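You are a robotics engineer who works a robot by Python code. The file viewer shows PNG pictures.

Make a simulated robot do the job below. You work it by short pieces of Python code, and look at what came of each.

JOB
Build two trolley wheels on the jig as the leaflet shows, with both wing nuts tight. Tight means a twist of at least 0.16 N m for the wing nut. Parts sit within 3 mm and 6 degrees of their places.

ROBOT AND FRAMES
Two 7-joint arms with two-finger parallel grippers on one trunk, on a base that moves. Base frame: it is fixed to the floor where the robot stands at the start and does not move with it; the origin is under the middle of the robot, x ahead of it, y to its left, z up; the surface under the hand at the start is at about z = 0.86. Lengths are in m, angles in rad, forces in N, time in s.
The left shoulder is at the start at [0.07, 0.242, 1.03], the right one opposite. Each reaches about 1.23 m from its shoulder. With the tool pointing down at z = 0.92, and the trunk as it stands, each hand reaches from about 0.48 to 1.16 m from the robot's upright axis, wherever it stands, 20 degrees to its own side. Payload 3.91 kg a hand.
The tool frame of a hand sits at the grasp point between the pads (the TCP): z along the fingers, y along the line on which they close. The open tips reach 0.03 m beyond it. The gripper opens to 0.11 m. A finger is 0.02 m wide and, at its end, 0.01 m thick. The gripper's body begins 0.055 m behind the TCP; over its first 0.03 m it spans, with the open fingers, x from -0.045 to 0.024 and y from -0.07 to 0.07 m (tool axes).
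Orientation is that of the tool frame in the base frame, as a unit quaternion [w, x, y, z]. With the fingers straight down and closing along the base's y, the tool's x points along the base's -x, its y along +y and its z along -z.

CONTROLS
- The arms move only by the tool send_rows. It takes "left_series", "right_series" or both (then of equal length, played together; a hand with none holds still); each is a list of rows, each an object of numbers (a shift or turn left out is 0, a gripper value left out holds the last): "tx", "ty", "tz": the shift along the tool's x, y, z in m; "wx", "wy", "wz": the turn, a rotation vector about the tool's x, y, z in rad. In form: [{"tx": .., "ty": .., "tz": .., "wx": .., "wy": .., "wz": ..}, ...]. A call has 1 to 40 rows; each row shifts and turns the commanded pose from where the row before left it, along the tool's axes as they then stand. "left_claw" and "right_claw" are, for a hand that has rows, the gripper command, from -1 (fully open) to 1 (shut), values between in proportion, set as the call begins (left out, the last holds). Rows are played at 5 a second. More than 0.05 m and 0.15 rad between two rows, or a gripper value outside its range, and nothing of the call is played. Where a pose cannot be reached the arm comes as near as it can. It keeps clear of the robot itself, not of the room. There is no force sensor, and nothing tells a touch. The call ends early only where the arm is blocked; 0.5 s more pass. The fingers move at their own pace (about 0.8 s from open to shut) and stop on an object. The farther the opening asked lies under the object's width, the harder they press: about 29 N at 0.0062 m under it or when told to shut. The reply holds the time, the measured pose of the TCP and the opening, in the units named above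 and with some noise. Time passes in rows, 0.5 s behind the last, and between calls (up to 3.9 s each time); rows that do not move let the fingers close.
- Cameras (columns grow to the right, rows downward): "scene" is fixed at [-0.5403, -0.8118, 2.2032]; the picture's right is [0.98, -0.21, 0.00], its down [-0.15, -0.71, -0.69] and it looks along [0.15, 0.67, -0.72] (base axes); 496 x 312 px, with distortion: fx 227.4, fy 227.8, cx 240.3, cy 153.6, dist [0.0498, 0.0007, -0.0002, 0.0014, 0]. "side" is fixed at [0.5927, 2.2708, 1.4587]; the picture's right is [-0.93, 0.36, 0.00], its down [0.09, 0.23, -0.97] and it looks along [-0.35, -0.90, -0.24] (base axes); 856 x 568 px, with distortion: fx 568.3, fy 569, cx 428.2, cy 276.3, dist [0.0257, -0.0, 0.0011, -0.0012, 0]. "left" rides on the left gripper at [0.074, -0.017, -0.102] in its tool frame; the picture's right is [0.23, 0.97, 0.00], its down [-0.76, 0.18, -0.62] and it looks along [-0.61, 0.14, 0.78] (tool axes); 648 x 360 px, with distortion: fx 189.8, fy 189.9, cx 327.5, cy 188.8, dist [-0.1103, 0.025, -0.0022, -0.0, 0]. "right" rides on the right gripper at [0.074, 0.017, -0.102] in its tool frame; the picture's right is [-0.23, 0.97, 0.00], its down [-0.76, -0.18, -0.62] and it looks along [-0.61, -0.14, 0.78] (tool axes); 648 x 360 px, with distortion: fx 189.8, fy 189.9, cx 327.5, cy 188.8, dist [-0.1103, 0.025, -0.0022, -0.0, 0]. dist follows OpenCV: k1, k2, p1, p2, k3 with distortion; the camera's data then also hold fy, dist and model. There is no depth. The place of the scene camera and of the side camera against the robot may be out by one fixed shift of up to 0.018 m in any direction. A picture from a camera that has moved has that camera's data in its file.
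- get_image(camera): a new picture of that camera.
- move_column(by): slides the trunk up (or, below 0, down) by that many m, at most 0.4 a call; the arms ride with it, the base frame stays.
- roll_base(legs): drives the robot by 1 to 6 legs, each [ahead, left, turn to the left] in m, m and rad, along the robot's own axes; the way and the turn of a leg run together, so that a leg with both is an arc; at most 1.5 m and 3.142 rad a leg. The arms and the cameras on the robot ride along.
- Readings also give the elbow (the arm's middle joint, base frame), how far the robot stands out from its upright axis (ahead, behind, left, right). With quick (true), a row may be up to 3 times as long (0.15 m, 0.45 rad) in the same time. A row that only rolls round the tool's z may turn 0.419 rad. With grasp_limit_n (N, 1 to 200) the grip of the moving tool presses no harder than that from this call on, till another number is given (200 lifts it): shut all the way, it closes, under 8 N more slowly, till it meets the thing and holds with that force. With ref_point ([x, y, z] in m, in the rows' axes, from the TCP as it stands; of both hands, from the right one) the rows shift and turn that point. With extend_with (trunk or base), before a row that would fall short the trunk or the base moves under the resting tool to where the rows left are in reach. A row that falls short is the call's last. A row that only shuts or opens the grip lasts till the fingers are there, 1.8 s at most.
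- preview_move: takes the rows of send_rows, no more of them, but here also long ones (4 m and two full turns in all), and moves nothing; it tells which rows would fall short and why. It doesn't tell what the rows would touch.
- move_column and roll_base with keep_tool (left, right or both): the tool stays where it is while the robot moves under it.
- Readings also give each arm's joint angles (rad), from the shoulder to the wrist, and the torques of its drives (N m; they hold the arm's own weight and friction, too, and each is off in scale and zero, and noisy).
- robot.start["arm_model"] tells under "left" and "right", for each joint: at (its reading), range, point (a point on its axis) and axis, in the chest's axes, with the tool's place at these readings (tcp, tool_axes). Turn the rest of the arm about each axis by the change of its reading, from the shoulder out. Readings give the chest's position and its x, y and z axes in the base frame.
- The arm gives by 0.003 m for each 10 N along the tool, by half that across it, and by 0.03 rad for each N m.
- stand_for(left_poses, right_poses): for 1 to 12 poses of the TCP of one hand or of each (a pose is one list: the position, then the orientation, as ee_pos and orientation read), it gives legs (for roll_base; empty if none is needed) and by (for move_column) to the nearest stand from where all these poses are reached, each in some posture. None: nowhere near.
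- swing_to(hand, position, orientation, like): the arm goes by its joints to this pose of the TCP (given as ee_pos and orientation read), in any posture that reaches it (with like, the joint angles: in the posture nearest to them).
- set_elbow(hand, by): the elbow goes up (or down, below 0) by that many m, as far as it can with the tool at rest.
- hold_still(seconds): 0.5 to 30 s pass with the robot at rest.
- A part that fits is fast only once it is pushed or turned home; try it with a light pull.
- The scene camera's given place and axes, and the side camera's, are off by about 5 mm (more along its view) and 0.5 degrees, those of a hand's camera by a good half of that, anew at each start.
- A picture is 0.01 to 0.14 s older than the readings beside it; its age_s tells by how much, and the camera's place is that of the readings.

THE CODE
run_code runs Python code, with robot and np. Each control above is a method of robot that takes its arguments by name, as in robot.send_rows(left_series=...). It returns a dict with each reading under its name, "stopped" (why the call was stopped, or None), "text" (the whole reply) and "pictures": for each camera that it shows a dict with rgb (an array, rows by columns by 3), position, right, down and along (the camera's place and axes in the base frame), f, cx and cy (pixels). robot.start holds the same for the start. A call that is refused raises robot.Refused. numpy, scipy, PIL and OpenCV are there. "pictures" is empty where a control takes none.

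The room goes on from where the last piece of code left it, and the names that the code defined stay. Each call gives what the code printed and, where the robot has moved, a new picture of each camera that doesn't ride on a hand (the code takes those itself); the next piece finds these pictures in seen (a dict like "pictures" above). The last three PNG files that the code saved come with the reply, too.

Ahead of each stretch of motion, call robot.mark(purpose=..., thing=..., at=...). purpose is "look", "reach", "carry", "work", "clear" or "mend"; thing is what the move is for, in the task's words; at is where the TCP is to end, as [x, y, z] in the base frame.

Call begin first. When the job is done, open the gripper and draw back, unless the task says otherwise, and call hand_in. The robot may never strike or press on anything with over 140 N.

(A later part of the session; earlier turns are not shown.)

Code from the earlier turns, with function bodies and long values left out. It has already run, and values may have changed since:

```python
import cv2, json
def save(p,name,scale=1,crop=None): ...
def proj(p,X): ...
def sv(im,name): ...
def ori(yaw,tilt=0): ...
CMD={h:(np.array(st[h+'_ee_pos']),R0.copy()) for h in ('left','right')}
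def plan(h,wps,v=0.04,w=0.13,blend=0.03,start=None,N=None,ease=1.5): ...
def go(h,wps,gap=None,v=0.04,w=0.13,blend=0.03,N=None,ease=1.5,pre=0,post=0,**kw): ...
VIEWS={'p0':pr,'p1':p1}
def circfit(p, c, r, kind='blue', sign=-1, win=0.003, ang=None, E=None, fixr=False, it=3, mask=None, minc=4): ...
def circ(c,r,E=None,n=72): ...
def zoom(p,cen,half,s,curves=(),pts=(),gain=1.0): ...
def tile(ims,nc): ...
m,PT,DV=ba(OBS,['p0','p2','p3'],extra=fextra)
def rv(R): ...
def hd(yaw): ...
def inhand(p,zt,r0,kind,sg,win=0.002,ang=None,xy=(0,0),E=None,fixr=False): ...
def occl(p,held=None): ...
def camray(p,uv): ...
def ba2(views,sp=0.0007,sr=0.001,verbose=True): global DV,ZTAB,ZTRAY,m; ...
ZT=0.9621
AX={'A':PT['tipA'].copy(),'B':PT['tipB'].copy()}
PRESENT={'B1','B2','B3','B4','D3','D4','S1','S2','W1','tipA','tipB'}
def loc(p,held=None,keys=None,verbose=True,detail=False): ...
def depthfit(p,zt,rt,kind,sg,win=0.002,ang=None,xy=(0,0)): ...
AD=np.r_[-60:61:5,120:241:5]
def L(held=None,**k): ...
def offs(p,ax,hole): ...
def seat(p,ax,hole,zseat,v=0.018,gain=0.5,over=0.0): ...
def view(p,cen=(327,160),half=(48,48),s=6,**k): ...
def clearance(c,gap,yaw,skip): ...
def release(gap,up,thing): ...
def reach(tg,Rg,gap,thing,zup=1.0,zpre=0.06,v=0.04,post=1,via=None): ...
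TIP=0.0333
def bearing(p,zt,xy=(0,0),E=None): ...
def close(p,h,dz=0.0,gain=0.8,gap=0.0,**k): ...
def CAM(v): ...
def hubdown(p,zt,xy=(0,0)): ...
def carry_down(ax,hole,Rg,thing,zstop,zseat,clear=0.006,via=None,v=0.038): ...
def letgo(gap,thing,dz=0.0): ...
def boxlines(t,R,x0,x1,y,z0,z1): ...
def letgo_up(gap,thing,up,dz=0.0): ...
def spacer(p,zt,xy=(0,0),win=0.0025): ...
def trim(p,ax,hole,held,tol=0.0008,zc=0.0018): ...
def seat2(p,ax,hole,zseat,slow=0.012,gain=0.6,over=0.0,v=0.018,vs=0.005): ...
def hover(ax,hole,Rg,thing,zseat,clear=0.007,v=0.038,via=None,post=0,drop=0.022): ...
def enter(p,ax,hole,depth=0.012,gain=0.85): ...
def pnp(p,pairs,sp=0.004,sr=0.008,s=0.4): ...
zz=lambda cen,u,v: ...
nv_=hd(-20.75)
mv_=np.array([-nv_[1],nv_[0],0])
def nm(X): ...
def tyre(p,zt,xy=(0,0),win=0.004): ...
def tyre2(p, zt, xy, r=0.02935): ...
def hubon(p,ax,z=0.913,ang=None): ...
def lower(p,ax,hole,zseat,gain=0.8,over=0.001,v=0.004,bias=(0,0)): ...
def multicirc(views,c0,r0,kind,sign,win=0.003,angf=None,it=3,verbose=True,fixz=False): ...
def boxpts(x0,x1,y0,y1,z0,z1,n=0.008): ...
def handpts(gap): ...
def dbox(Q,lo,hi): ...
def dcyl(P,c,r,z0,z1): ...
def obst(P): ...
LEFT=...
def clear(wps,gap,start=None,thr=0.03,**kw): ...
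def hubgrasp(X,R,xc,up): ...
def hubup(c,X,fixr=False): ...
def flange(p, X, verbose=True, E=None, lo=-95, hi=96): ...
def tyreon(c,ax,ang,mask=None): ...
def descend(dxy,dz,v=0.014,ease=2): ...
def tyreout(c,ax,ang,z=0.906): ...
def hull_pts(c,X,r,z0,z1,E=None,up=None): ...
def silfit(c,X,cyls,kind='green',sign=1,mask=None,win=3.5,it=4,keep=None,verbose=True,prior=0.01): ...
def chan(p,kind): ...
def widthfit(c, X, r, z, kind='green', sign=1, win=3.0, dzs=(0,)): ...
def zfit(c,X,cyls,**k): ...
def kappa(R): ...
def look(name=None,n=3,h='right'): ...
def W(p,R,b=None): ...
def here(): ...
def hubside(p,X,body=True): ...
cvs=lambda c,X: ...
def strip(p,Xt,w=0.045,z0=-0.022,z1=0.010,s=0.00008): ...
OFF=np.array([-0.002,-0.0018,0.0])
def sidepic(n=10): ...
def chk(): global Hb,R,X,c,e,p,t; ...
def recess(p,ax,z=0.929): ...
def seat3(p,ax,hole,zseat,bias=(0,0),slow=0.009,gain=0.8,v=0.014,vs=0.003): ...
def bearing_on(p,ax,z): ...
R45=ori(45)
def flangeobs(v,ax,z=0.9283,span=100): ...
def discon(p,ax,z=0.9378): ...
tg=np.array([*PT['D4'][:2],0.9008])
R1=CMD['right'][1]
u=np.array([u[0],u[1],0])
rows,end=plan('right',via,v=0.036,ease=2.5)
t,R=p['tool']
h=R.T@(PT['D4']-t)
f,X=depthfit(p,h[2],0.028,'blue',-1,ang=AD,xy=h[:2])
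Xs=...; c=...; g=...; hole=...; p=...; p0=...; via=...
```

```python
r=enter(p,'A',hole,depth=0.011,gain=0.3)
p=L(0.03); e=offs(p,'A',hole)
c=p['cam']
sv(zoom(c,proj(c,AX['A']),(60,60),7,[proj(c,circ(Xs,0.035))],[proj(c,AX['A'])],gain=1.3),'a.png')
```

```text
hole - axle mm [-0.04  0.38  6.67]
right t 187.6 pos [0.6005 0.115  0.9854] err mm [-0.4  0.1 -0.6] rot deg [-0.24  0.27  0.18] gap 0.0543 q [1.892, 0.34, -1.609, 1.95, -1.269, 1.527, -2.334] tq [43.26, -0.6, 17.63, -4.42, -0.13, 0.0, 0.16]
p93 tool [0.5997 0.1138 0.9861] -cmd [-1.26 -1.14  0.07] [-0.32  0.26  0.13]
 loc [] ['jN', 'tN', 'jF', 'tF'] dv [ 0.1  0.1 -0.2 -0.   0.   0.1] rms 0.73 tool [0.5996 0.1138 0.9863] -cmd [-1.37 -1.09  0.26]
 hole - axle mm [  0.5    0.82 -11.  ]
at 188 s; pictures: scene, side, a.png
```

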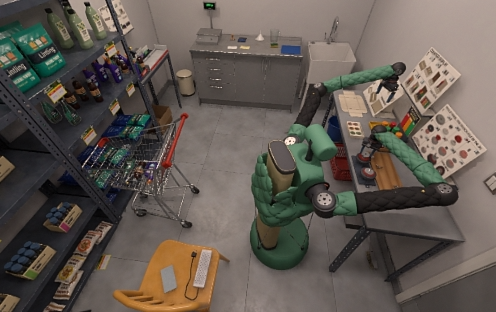

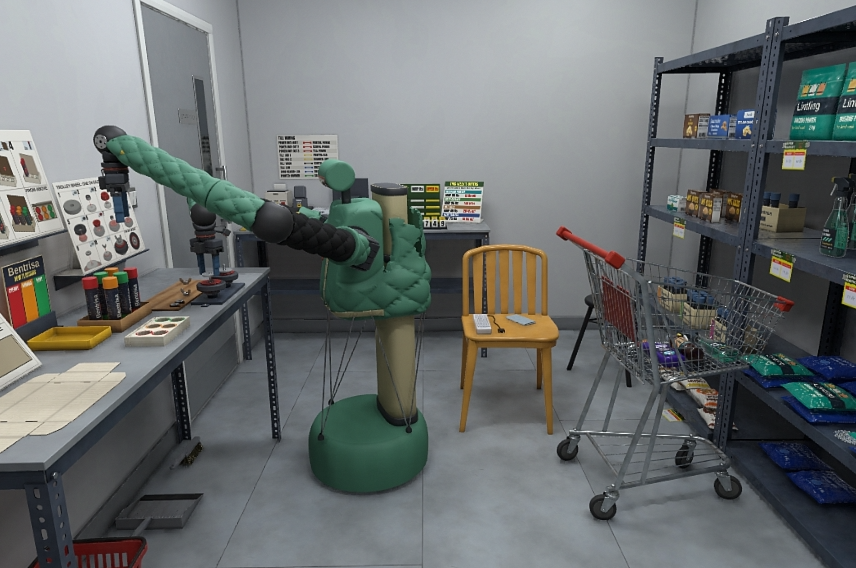

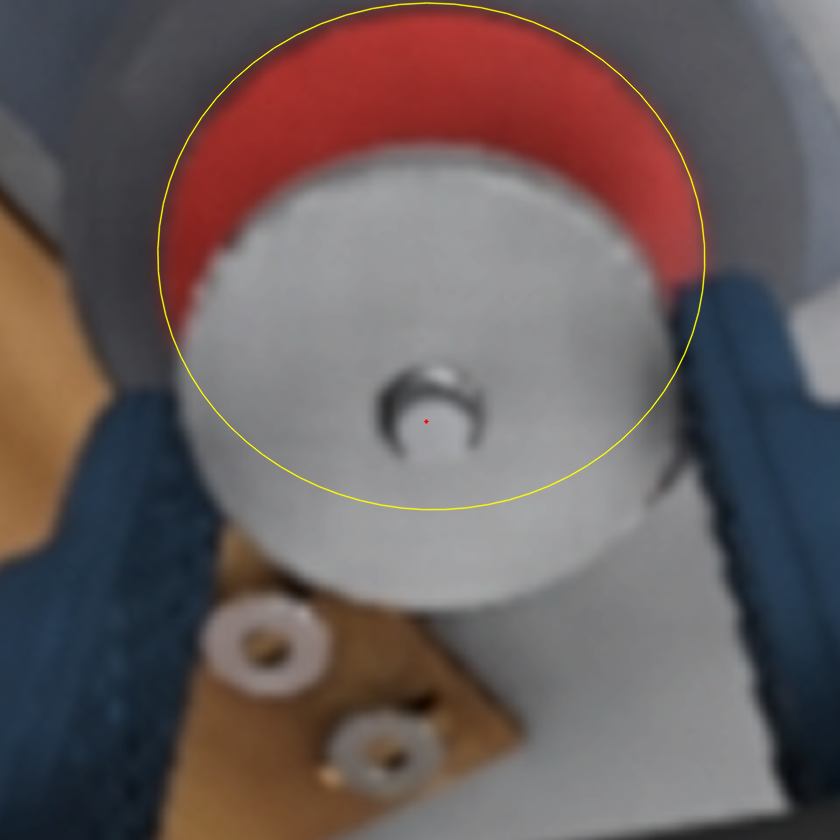

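```python
r=seat3(p,'A',hole,0.9300,slow=0.005,gain=0.0)
p=L(0.03); e=offs(p,'A',hole); print('bottom',ZT+e[2])
c=p['cam']
sv(zoom(c,proj(c,AX['A']-[0,0,0.02]),(60,60),7,[proj(c,circ(Xs,0.035))],[proj(c,AX['A'])],gain=1.3),'a.png')
```

```text
hole - axle mm [  0.5    0.82 -11.  ]
right t 188.6 pos [0.5993 0.1138 0.9638] err mm [-1.6 -1.1 -1.1] rot deg [-0.24  0.27  0.18] gap 0.0543 q [1.869, 0.34, -1.625, 1.962, -1.3, 1.51, -2.325] tq [41.45, -0.95, 16.71, -4.08, 0.05, 0.01, 0.14]
p94 tool [0.5992 0.1144 0.9659] -cmd [-1.8  -0.54  0.94] [-0.29  0.22  0.16]
 loc [] ['jN', 'tN', 'jF', 'tF'] dv [-0.  -0.5  0.7  0.1  0.   0.2] rms 0.75 tool [0.5993 0.1144 0.965 ] -cmd [-1.7  -0.53  0.06]
 hole - axle mm [  0.18   1.4  -32.3 ]
bottom 0.9297974683227288
at 189 s; pictures: scene, side, a.png
```

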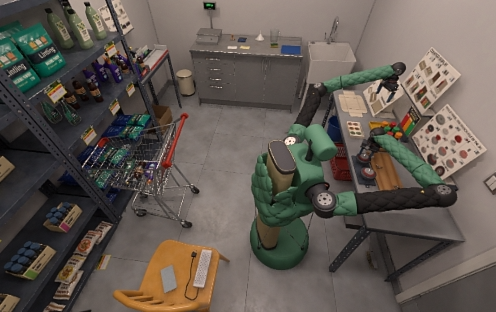

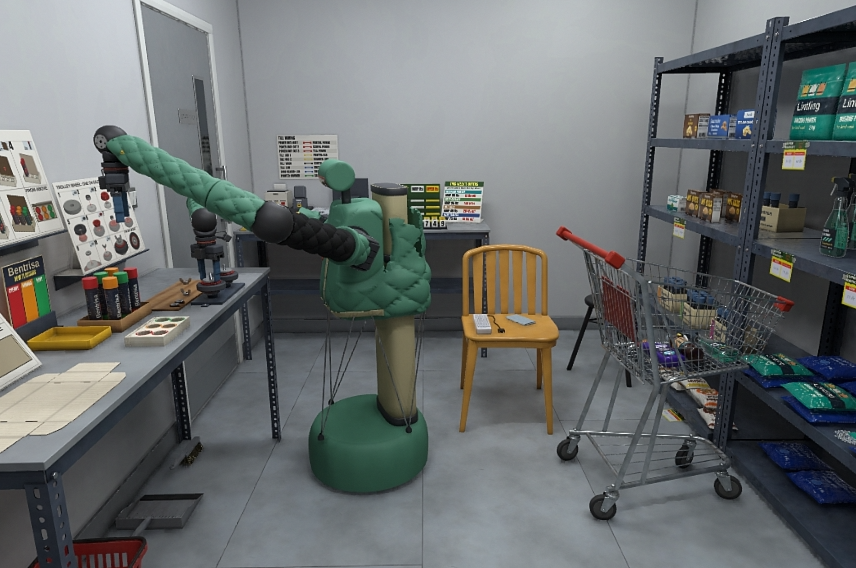

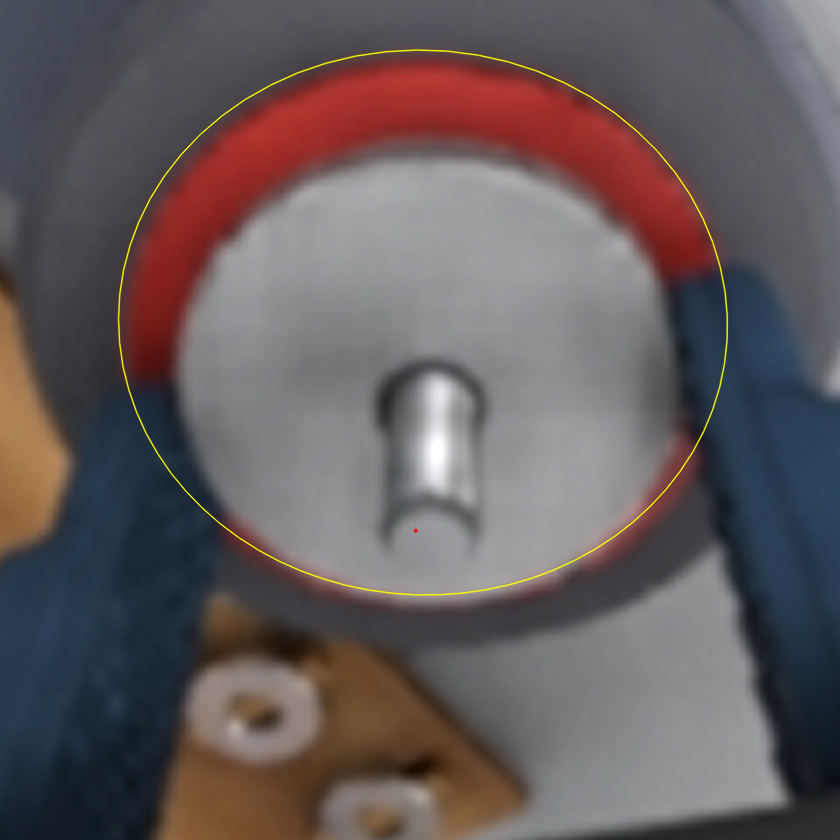

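```python
r=letgo_up(0.064,'disc (thread guard)',0.02)
p=L(); t,R=p['tool']; c=p['cam']
f=discon(p,'A',0.937)
a_=zoom(c,proj(c,AX['A']-[0,0,0.02]),(60,60),5,[proj(c,circ([*AX['A'][:2],0.937],0.028))],[proj(c,AX['A'])],gain=1.3)
ims=[]
for k in('p90','p91','p84','p85'):
    c=VIEWS[k]['cam']
    for w in('W1','W2'):
        f=circfit(c,PT[w],0.0135,'blue',-1,0.003); g=circfit(c,f['c'],0.0055,'blue',1,0.002)
        print(k,w,np.round(f['c'],4),round(f['r']*2e3,2),round(f['mad']*1e3,2),'hole',np.round(g['c'],4),round(g['r']*2e3,2))
sv(a_,'a.png')
c=VIEWS['p90']['cam']; sv(zoom(c,proj(c,(PT['W1']+PT['W2'])/2),(55,65),8,gain=1.4),'b.png')
```

```text
right t 190.1 pos [0.5984 0.1144 0.9848] err mm [-2.5 -0.5 -0.1] rot deg [0.32 0.13 0.18] gap 0.0647 q [1.894, 0.344, -1.611, 1.953, -1.271, 1.517, -2.335] tq [42.3, -0.14, 18.32, -4.94, 0.09, 0.01, 0.06]
p95 tool [0.5983 0.1138 0.9853] -cmd [-2.7  -1.15  0.42] [0.1  0.12 0.25]
 loc ['tipA'] ['jN', 'tN', 'jF', 'tF'] dv [-1.3 -0.4 -0.3  0.4  0.   0.5] rms 0.84 tool [0.5985 0.1124 0.9853] -cmd [-2.46 -2.56  0.38]
  disc [ 0.68 -0.01] 40 0.15 -> top if centred 0.9381
p90 W1 [0.7065 0.1385 0.8762] 25.58 0.06 hole [0.7065 0.1385 0.8762] 11.06
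p90 W2 [0.7206 0.1757 0.8762] 25.68 0.06 hole [0.7207 0.1756 0.8762] 10.96
p91 W1 [0.7065 0.1385 0.8762] 25.61 0.06 hole [0.7065 0.1385 0.8762] 11.07
p91 W2 [0.7206 0.1757 0.8762] 25.66 0.06 hole [0.7206 0.1756 0.8762] 10.92
p84 W1 [0.7064 0.1383 0.8762] 25.82 0.07 hole [0.7063 0.1382 0.8762] 10.73
p84 W2 [0.7201 0.1749 0.8762] 25.81 0.19 hole [0.7201 0.1752 0.8762] 10.7
p85 W1 [0.7064 0.1382 0.8762] 25.94 0.07 hole [0.7063 0.138  0.8762] 10.74
p85 W2 [0.7203 0.1749 0.8762] 25.84 0.21 hole [0.7204 0.1751 0.8762] 10.66
at 190 s; pictures: scene, side, a.png, b.png
```

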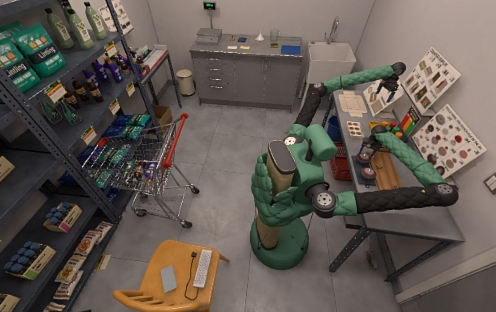

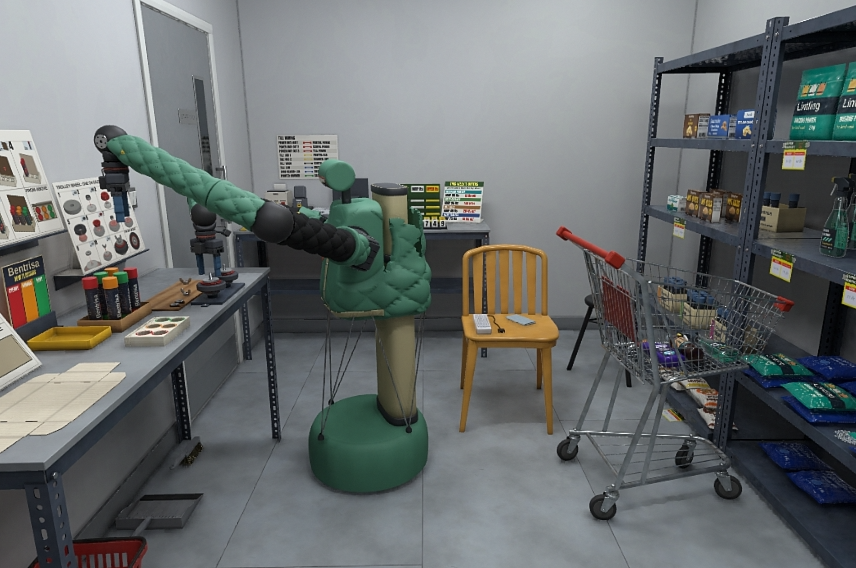

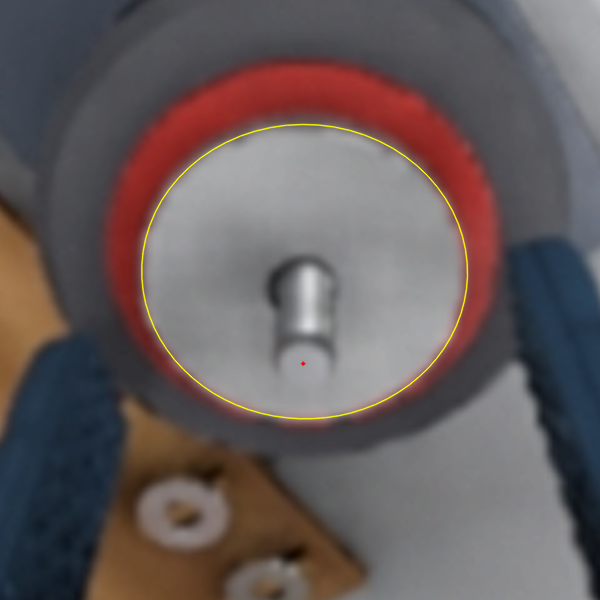

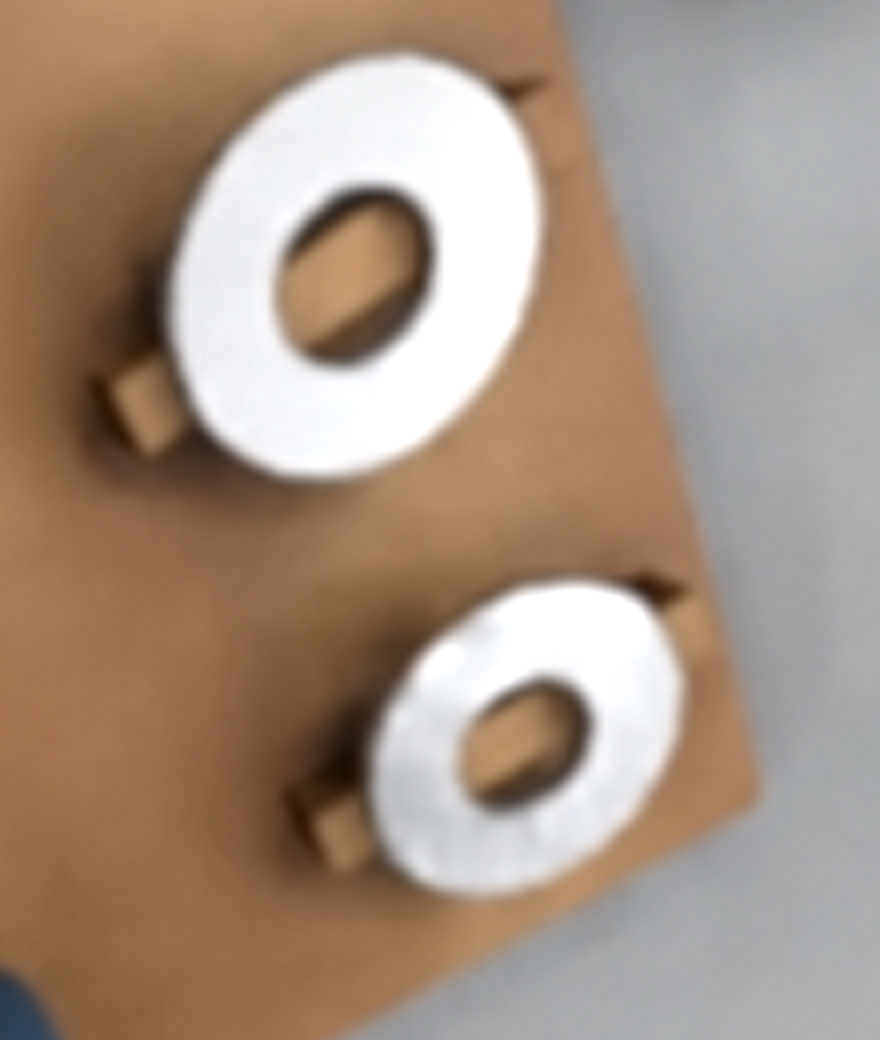

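```python
def orthonm(c,cen,half,z,res=0.0001,gain=1.3,curves=()):
    a=np.arange(half[0],-half[0],-res); b=np.arange(half[1],-half[1],-res); A_,B_=np.meshgrid(a,b,indexing='ij')
    X=np.array([cen[0],cen[1],z])+A_[...,None]*nv_+B_[...,None]*mv_
    uv=proj(c,X).astype(np.float32); im=cv2.remap(np.ascontiguousarray(c['rgb']).astype(np.uint8),uv[...,0],uv[...,1],cv2.INTER_CUBIC)
    im=np.clip(im*float(gain),0,255).astype(np.uint8)
    for i in np.arange(-0.05,0.051,0.01):
        for j in np.arange(-0.05,0.051,0.01): cv2.drawMarker(im,(int((half[1]-j)/res),int((half[0]-i)/res)),(0,255,255),0,7,1)
    for cv in curves:
        d=np.array(cv)-[cen[0],cen[1],z]; cv2.polylines(im,[np.stack([(half[1]-d@mv_)/res,(half[0]-d@nv_)/res],1).round().astype(np.int32)],False,(255,255,0),1,cv2.LINE_AA)
    return im
PT['W1']=np.array([0.7064,0.1383,0.8762]); PT['W2']=np.array([0.7203,0.1752,0.8762])
print(nm(PT['W1']),nm(PT['W2']))
cen=PT['W1']+0.02*mv_
sv(tile([orthonm(VIEWS[k]['cam'],cen,(0.025,0.04),0.8737) for k in('p90','p84')],1),'a.png')
def rectdist(c,yaw,gap,P):
    ex=hd(yaw)[:2]; ey=np.array([-ex[1],ex[0]]); d=P-c[:2]; a=np.abs(d@ex); b=np.abs(d@ey)
    da=a-0.01; db=np.abs(b-(gap/2+0.005))-0.005
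    return np.hypot(np.maximum(da,0),np.maximum(db,0))+np.minimum(np.maximum(da,db),0)
def ribpts(w,hl=0.018,hw=0.003): return np.array([(PT[w]+a*nv_+b*mv_)[:2] for a in np.linspace(-hl,hl,37) for b in(-hw,0,hw)])
for yaw in(-21,0,10,15,20,25,30,35):
    best=None
    for gap in(0.032,0.034,0.036):
      for ox in np.arange(-0.003,0.0031,0.001):
        ex=hd(yaw); c_=PT['W1']+ox*np.array([ex[0],ex[1],0])
        d2=rectdist(c_,yaw,gap,circ(PT['W2'],0.013)[:,:2]).min(); dr=rectdist(c_,yaw,gap,ribpts('W1')).min(); drc=rectdist(c_,yaw,0.025,ribpts('W1')).min(); dr2=rectdist(c_,yaw,gap,ribpts('W2')).min()
        if abs(ox)<1e-6 or abs(ox+0.002)<1e-6: print(yaw,gap,round(ox*1e3),'W2 %.1f rib open %.1f rib shut %.1f rib2 %.1f'%(d2*1e3,dr*1e3,drc*1e3,dr2*1e3))
```

```text
[0.6116 0.3796 0.8762] [0.6115 0.419  0.8762]
-21 0.032 -2 W2 0.4 rib open 12.9 rib shut 9.4 rib2 10.4
-21 0.032 0 W2 0.4 rib open 13.0 rib shut 9.5 rib2 10.4
-21 0.034 -2 W2 -0.6 rib open 13.9 rib shut 9.4 rib2 9.4
-21 0.034 0 W2 -0.6 rib open 14.0 rib shut 9.5 rib2 9.4
-21 0.036 -2 W2 -1.6 rib open 14.9 rib shut 9.4 rib2 8.4
-21 0.036 0 W2 -1.6 rib open 15.0 rib shut 9.5 rib2 8.4
0 0.032 -2 W2 -0.2 rib open 7.7 rib shut 4.5 rib2 9.3
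0 0.032 0 W2 -0.9 rib open 8.4 rib shut 5.2 rib2 8.6
0 0.034 -2 W2 -0.9 rib open 8.6 rib shut 4.5 rib2 8.3
0 0.034 0 W2 -1.7 rib open 9.4 rib shut 5.2 rib2 7.6
0 0.036 -2 W2 -1.5 rib open 9.6 rib shut 4.5 rib2 7.4
0 0.036 0 W2 -2.2 rib open 10.3 rib shut 5.2 rib2 6.7
10 0.032 -2 W2 1.5 rib open 4.6 rib shut 1.6 rib2 10.0
10 0.032 0 W2 -0.1 rib open 5.6 rib shut 2.6 rib2 9.0
10 0.034 -2 W2 1.0 rib open 5.6 rib shut 1.6 rib2 9.1
10 0.034 0 W2 -0.2 rib open 6.5 rib shut 2.6 rib2 8.1
10 0.036 -2 W2 0.6 rib open 6.5 rib shut 1.6 rib2 8.3
10 0.036 0 W2 -0.8 rib open 7.4 rib shut 2.6 rib2 7.3
15 0.032 -2 W2 3.2 rib open 3.2 rib shut 0.1 rib2 10.7
15 0.032 0 W2 1.4 rib open 4.2 rib shut 1.4 rib2 9.5
15 0.034 -2 W2 2.8 rib open 4.1 rib shut 0.1 rib2 9.8
15 0.034 0 W2 1.0 rib open 5.0 rib shut 1.4 rib2 8.7
15 0.036 -2 W2 2.6 rib open 5.1 rib shut 0.1 rib2 9.0
15 0.036 0 W2 0.6 rib open 5.8 rib shut 1.4 rib2 7.9
20 0.032 -2 W2 5.1 rib open 2.0 rib shut -0.9 rib2 11.5
20 0.032 0 W2 3.2 rib open 2.6 rib shut 0.2 rib2 10.2
20 0.034 -2 W2 4.9 rib open 3.0 rib shut -0.9 rib2 10.8
20 0.034 0 W2 3.0 rib open 3.4 rib shut 0.2 rib2 9.4
20 0.036 -2 W2 4.8 rib open 4.0 rib shut -0.9 rib2 10.0
20 0.036 0 W2 2.8 rib open 4.3 rib shut 0.2 rib2 8.7
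25 0.032 -2 W2 7.3 rib open 1.0 rib shut -1.8 rib2 12.6
25 0.032 0 W2 5.3 rib open 1.1 rib shut -1.0 rib2 11.1
25 0.034 -2 W2 7.2 rib open 2.0 rib shut -1.8 rib2 11.9
25 0.034 0 W2 5.2 rib open 2.1 rib shut -1.0 rib2 10.4
25 0.036 -2 W2 7.2 rib open 3.0 rib shut -1.8 rib2 11.2
25 0.036 0 W2 5.2 rib open 3.0 rib shut -1.0 rib2 9.7
30 0.032 -2 W2 9.5 rib open 0.2 rib shut -2.9 rib2 13.8
30 0.032 0 W2 7.5 rib open 0.2 rib shut -1.8 rib2 12.2
30 0.034 -2 W2 9.5 rib open 1.2 rib shut -2.9 rib2 13.2
30 0.034 0 W2 7.5 rib open 1.2 rib shut -1.8 rib2 11.6
30 0.036 -2 W2 9.5 rib open 2.2 rib shut -2.9 rib2 12.5
30 0.036 0 W2 7.5 rib open 2.2 rib shut -1.8 rib2 11.0
35 0.032 -2 W2 11.6 rib open -0.6 rib shut -4.1 rib2 15.2
35 0.032 0 W2 9.6 rib open -0.6 rib shut -2.9 rib2 13.5
35 0.034 -2 W2 11.6 rib open 0.4 rib shut -4.1 rib2 14.6
35 0.034 0 W2 9.6 rib open 0.4 rib shut -2.9 rib2 13.0
35 0.036 -2 W2 11.6 rib open 1.4 rib shut -4.1 rib2 14.1
35 0.036 0 W2 9.6 rib open 1.4 rib shut -2.9 rib2 12.4
at 190 s; pictures: a.png
```

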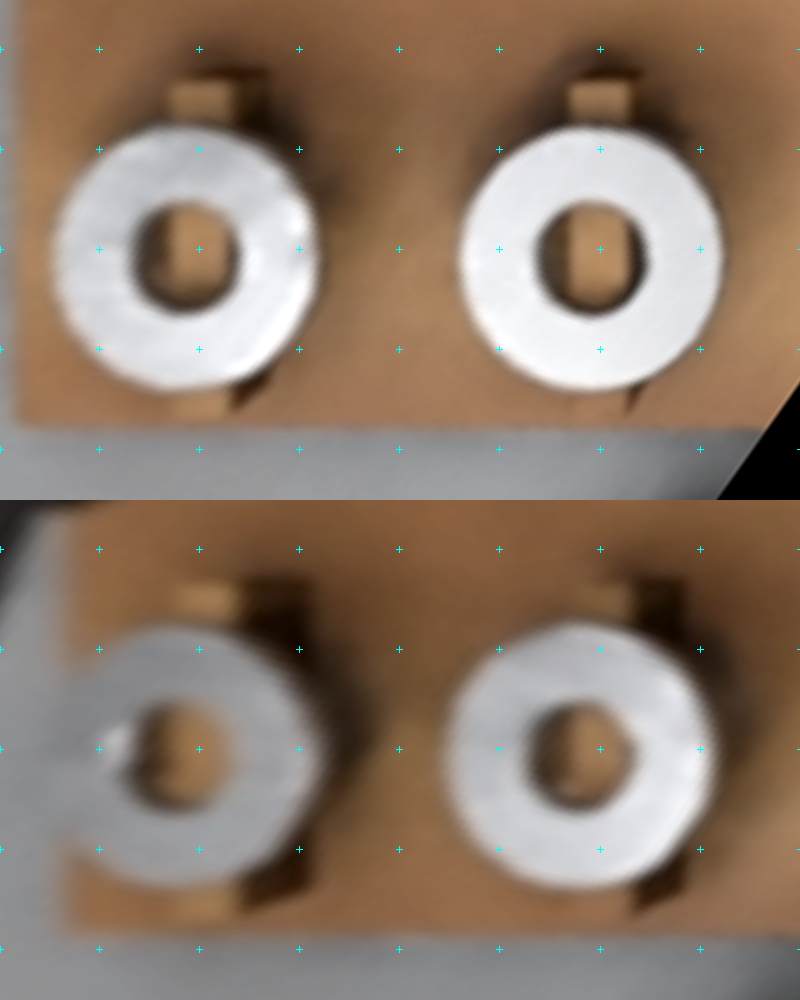

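```python
R19=ori(19)
OFF[:]=[-0.0022,-0.0015,-0.0003]
tg=np.array([*PT['W1'][:2],0.8762-0.0050+TIP]); pre=tg+[0,0,0.0115]
p0=here(); R1=CMD['right'][1]
via=[W((p0[0],p0[1],1.016),R1,0.025),W(tg+[0,0,0.075],R19,0.04),W(pre,R19)]
clear(via,0.034,thr=0.04)
robot.mark(purpose='reach',thing='washer',at=np.round(tg,4).tolist())
r=go('right',via,gap=0.034,v=0.032,ease=2.5,post=0)
p=L(); t,R=p['tool']
def washer(p,zt,xy=(0,0),ang=None):
    g=inhand(p,zt,0.0055,'blue',1,0.002,xy=xy); f=inhand(p,zt,0.013,'blue',-1,0.0025,xy=g['c'][:2],ang=ang)
    print(' washer rim',np.round(f['c']*1e3,2),round(f['r']*2e3,2),round(f['mad']*1e3,2),'hole',np.round(g['c']*1e3,2),round(g['r']*2e3,2),round(g['mad']*1e3,2)); return (f['c']+g['c'])/2
h=R.T@(PT['W1']-t); print('W1 in tool',np.round(h*1e3,2),'W2',np.round(R.T@(PT['W2']-t)*1e3,2))
hw=washer(p,h[2],h[:2])
def foot(t,R,gap,z): 
    return [np.array([[*(t+R@np.array([a,s*(gap/2+b),TIP]))[:2],z] for a,b in((-.01,0),(.01,0),(.01,.01),(-.01,.01),(-.01,0))]) for s in(-1,1)]
c=p['cam']
sv(view(p,cen=(335,155),half=(60,45),s=8,gain=1.2,curves=[proj(c,x) for x in foot(t,R,p['gap'],0.8762)]),'a.png'); save(p,'b.png',2)
```

```text
{'axleA': (11.2, 'fingers', 0.0), 'tyreA': (26.3, 'fingers', 0.0), 'W1': (7.3, 'fingers', 3.0), 'W2': (6.7, 'fingers', 3.0), 'tray': (17.2, 'fingers', 3.0), 'jig': (22.9, 'fingers', 3.0), 'table': (23.0, 'fingers', 3.0)}
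right t 192.4 pos [0.7076 0.1391 0.9139] err mm [-1.  -0.7 -2.4] rot deg [-0.23 -0.04  0.  ] gap 0.0333 q [1.831, 0.269, -1.719, 1.719, -1.346, 1.457, -2.053] tq [47.84, 0.5, 18.79, -2.91, 0.03, -0.15, 0.08]
p96 tool [0.7075 0.1387 0.916 ] -cmd [-1.11 -1.15 -0.35] [-0.27  0.01  0.01]
 loc [] ['tN', 'jL', 'tF'] dv [-1.2 -1.4 -0.5  0.1 -0.2 -0. ] rms 0.49 tool [0.7062 0.1373 0.9155] -cmd [-2.45 -2.56 -0.83]
W1 in tool [-0.65  1.08 39.27] W2 [-25.8   31.45  39.08]
 washer rim [-0.81  1.21 39.27] 26.02 0.1 hole [-0.54  1.19 39.27] 10.55 0.12
at 192 s; pictures: scene, side, a.png, b.png
```

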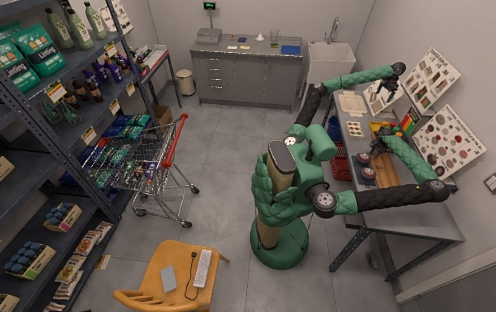

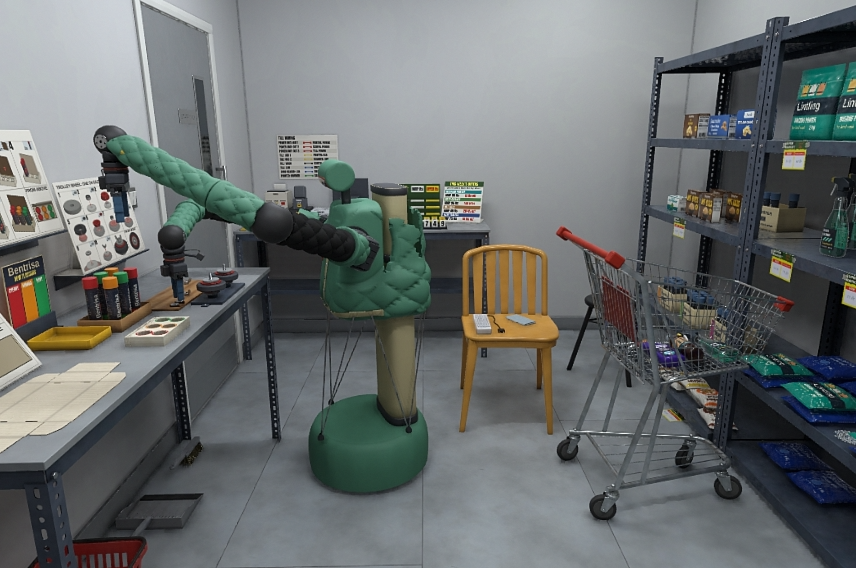

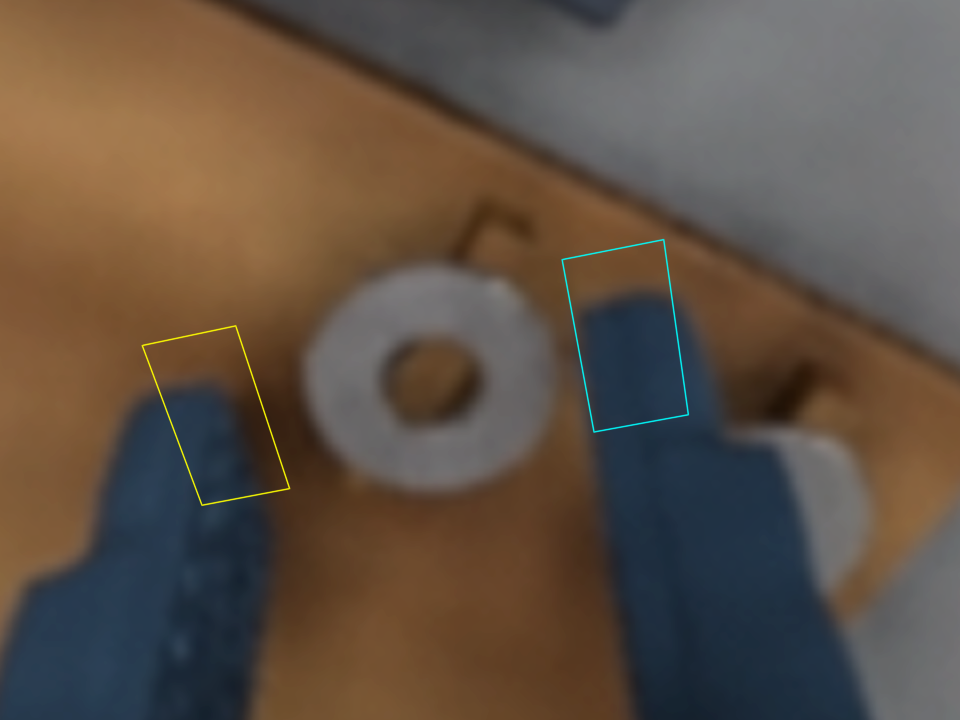

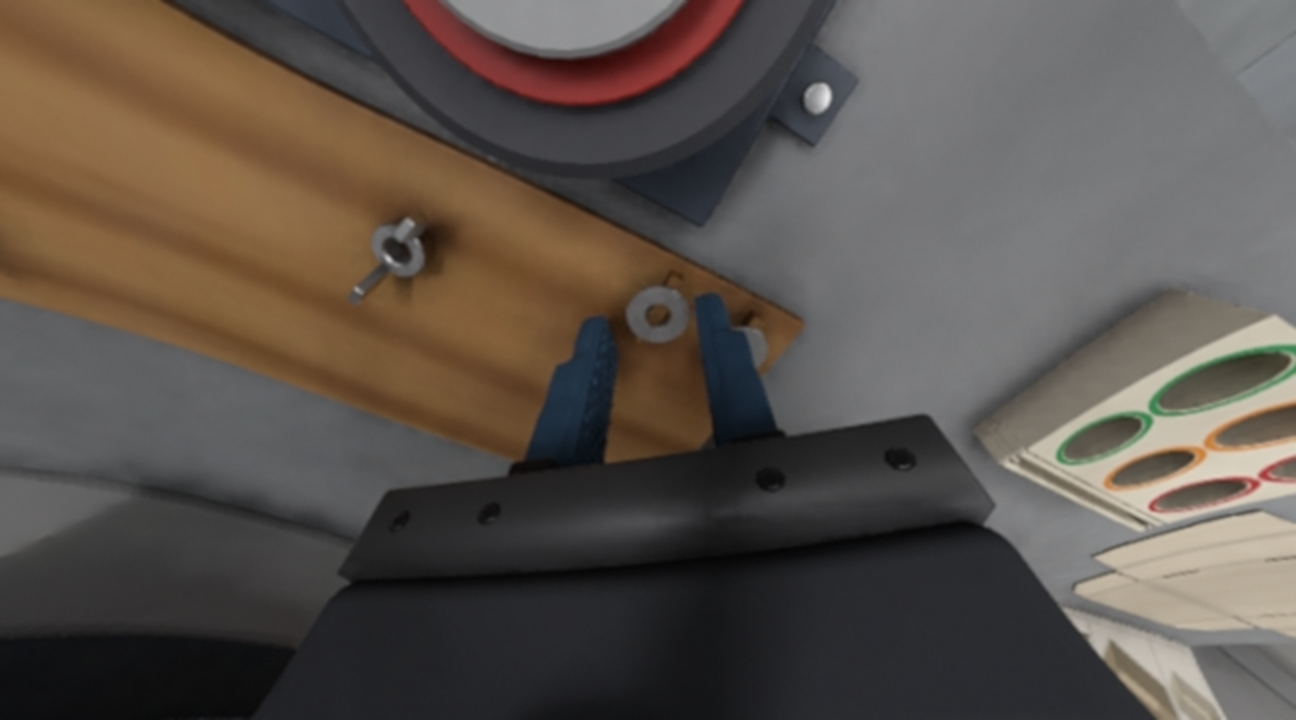

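```python
d=R@np.array([0.0008,0.0012,0])
r=descend(d[:2],-0.0105,v=0.004,ease=1)
p=L(); t,R=p['tool']
h=R.T@(PT['W1']-t); print('W1 in tool',np.round(h*1e3,2),'W2',np.round(R.T@(PT['W2']-t)*1e3,2))
hw=washer(p,h[2],h[:2])
sv(view(p,cen=(335,160),half=(60,45),s=8,gain=1.4),'a.png')
```

```text
right t 193.6 pos [0.7057 0.14   0.9051] err mm [-1.8 -0.7 -0.7] rot deg [-0.23 -0.04  0.  ] gap 0.0333 q [1.82, 0.267, -1.724, 1.724, -1.356, 1.449, -2.047] tq [47.77, 0.13, 18.67, -2.86, -0.03, -0.09, 0.12]
p97 tool [0.7051 0.139  0.9046] -cmd [-2.31 -1.73 -1.21] [-0.21 -0.02 -0.08]
 loc [] ['tN', 'jL', 'jF', 'tF'] dv [-0.1  0.2 -0.3 -0.1  0.  -0.4] rms 0.69 tool [0.7052 0.1389 0.905 ] -cmd [-2.26 -1.83 -0.85]
W1 in tool [-0.99 -0.81 28.75] W2 [-26.11  29.58  28.62]
 washer rim [-1.28 -0.78 28.75] 26.1 0.1 hole [-0.96 -0.7  28.75] 10.5 0.08
at 194 s; pictures: scene, side, a.png
```

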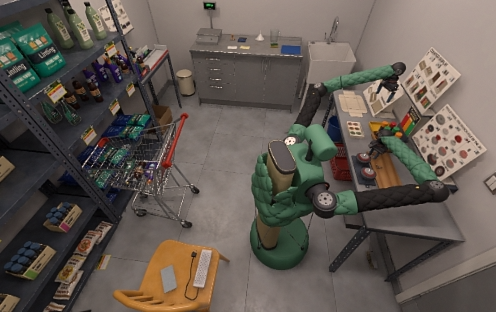

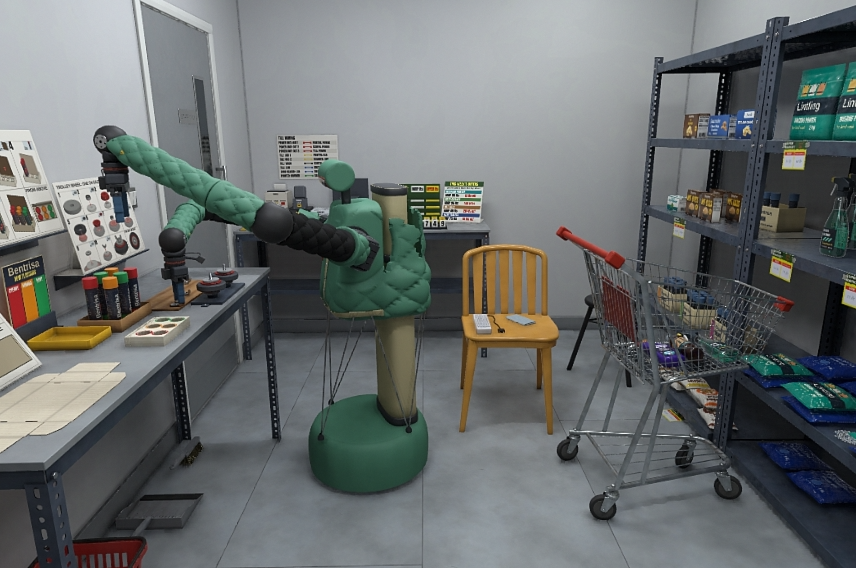

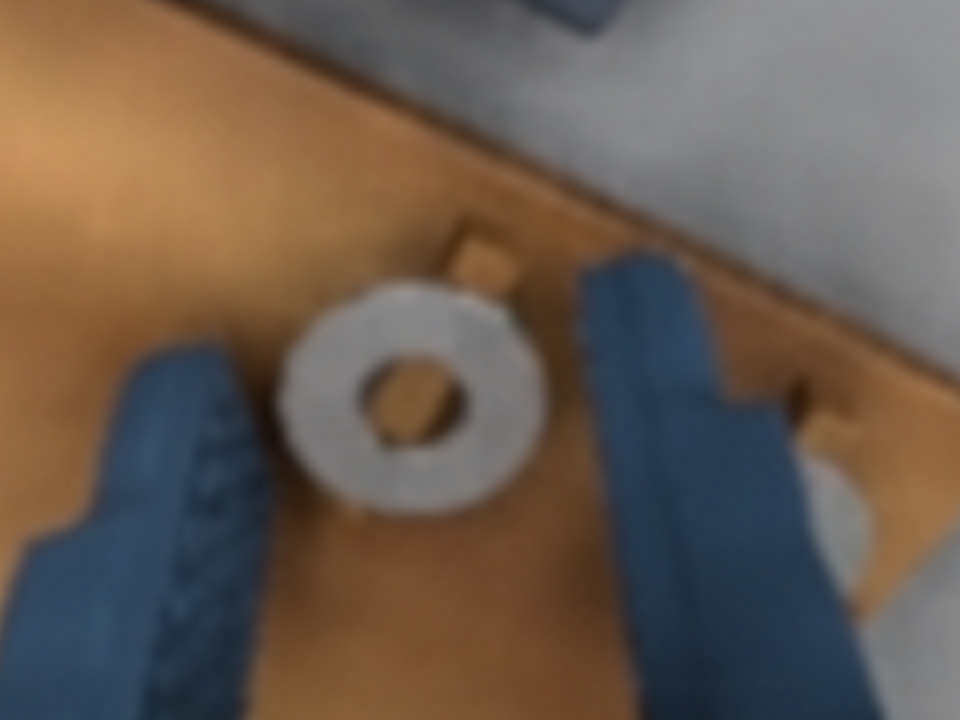

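```python
r=close(p,np.zeros(3),dz=1e-6,N=1,ease=0)
p=L(0.016); t,R=p['tool']
h=R.T@(PT['W1']-t); print('W1 in tool',np.round(h*1e3,2))
hw=washer(p,h[2],h[:2],ang=AD)
sv(view(p,cen=(335,160),half=(60,45),s=8,gain=1.4),'a.png')
```

```text
right t 194.8 pos [0.7061 0.1396 0.9048] err mm [-1.4 -1.1 -1. ] rot deg [-0.38  0.17 -0.11] gap 0.0248 q [1.82, 0.265, -1.724, 1.721, -1.354, 1.452, -2.047] tq [47.71, -0.82, 19.29, -3.42, -0.15, -0.48, 0.07]
p98 tool [0.7068 0.1387 0.906 ] -cmd [-0.62 -2.    0.24] [-0.33  0.16 -0.12]
 loc [] ['tN', 'jL', 'tF'] dv [ 0.  -1.7 -0.7  0.1 -0.1  0. ] rms 0.38 tool [0.7051 0.1385 0.9056] -cmd [-2.41 -2.19 -0.23]
W1 in tool [-1.35 -0.49 29.37]
 washer rim [-2.36 -0.28 29.37] 26.72 0.1 hole [-2.   -0.52 29.37] 10.64 0.12
at 195 s; pictures: scene, side, a.png
```

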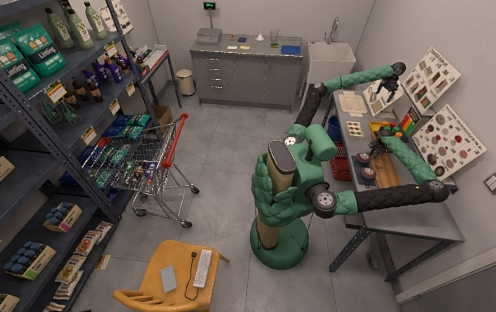

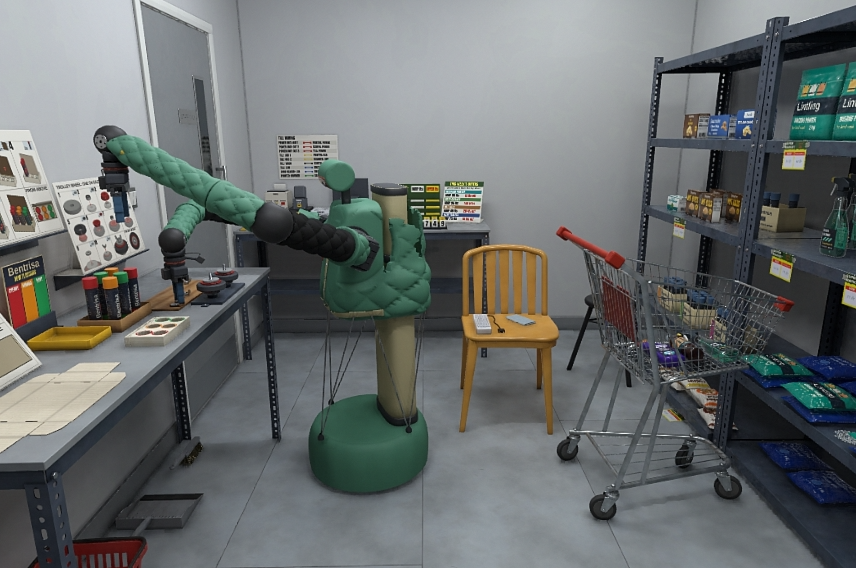

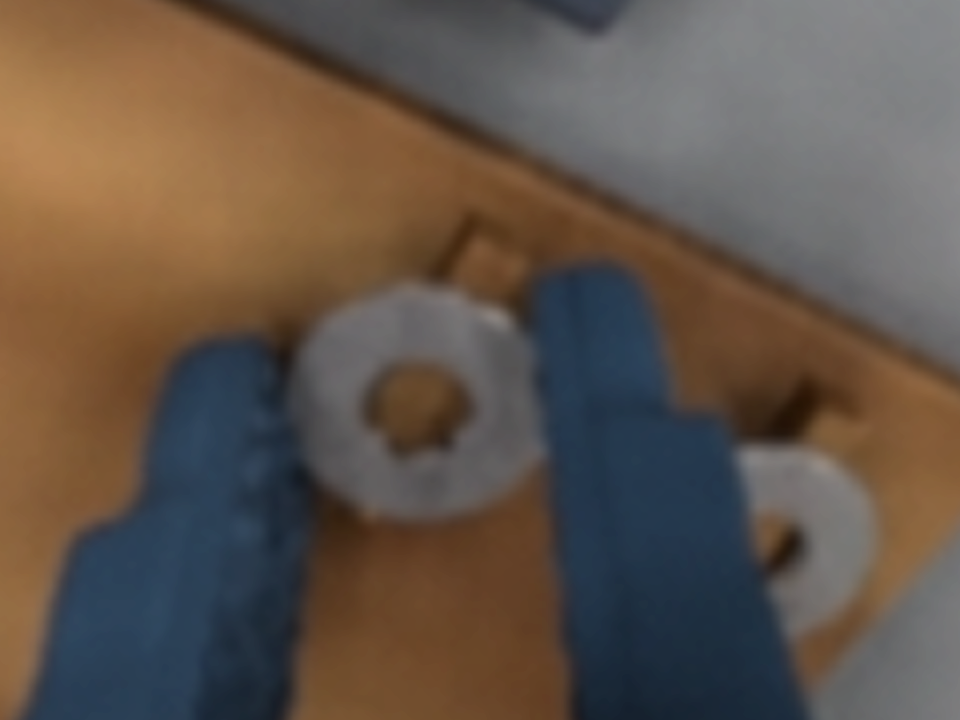

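```python
PRESENT.discard('W1'); LEFT.pop('W1')
hole=np.array([-0.00185,-0.00030,0.0314])
OFF[:]=[-0.0022,-0.0020,0.0005]
r=hover('A',hole,R19,'washer',0.9375,v=0.034)
p=L(0.016); e=offs(p,'A',hole); f=discon(p,'A',0.937); recess(p,'A',0.9283)
g=inhand(p,0.0289,0.0053,'gray',1,0.002,xy=hole[:2]); print(np.round(g['c']*1e3,2),g['r'],g['mad'])
c=p['cam']; t,R=p['tool']; Xs=np.array([*AX['A'][:2],0.937])
sv(zoom(c,proj(c,AX['A']),(45,45),10,[proj(c,circ(Xs,0.028)),proj(c,circ(Xs,0.00535)),proj(c,circ(t+R@(hole-[0,0,0.0025]),0.013)),proj(c,circ(AX['A'],0.004))],gain=1.3),'a.png')
sv(zoom(c,proj(c,AX['A']),(45,45),10,gain=1.3),'b.png')
```

```text
right t 197.5 pos [0.5982 0.1125 0.9999] err mm [-0.7 -1.2 -0.1] rot deg [-0.25  0.08  0.  ] gap 0.0248 q [1.943, 0.344, -1.635, 1.95, -1.232, 1.503, -1.89] tq [42.31, -0.99, 17.81, -5.01, -0.08, -0.05, 0.12]
p99 tool [0.5979 0.1114 1.0009] -cmd [-1.   -2.31  0.96] [-0.24  0.09 -0.1 ]
 loc ['tipB'] ['jN', 'tN', 'jL', 'jF', 'tF', 'tR'] dv [ 0.2 -0.3 -0.  -0.   0.1  0.1] rms 0.52 tool [0.5976 0.1116 1.0008] -cmd [-1.28 -2.12  0.82]
 hole - axle mm [ 0.88 -0.24  7.31]
Traceback (most recent call last):
  File "code131", line 5, in <module>
    p=L(0.016); e=offs(p,'A',hole); f=discon(p,'A',0.937); recess(p,'A',0.9283)
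                                      ~~~~~~^^^^^^^^^^^^^
  File "code121", line 6, in discon
    u=(c['position']-Xs)[:2]; dist=np.linalg.norm(u); u/=dist; hgt=c['position'][2]-z; d=(f['c']-AX[ax])[:2]
                                                                                          ~^^^^^
TypeError: 'NoneType' object is not subscriptable
at 198 s; pictures: scene, side
```

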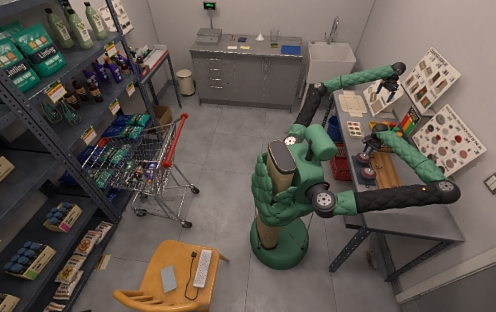

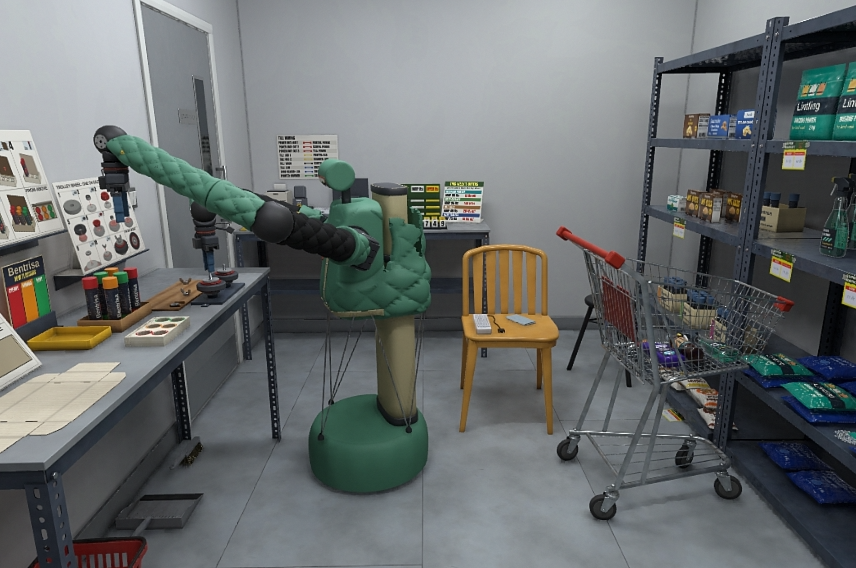

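```python
recess(p,'A',0.9283)
g=inhand(p,0.0289,0.0053,'gray',1,0.002,xy=hole[:2]); print(np.round(g['c']*1e3,2),g['r'],g['mad'])
c=p['cam']; t,R=p['tool']; Xs=np.array([*AX['A'][:2],0.937])
sv(zoom(c,proj(c,AX['A']),(45,45),10,[proj(c,circ(Xs,0.028)),proj(c,circ(Xs,0.00535)),proj(c,circ(t+R@(hole-[0,0,0.0025]),0.013)),proj(c,circ(AX['A'],0.004))],gain=1.3),'a.png')
sv(zoom(c,proj(c,AX['A']),(45,45),10,gain=1.3),'b.png')
```

```text
flange [ 0.34 -0.05] dia 70.5 51 0.12
  recess [-0.41 -0.33] dia 28.92 22 0.22
[-2.26 -0.64 28.9 ] 0.005894635927073303 0.000188754370781051
at 198 s; pictures: a.png, b.png
```

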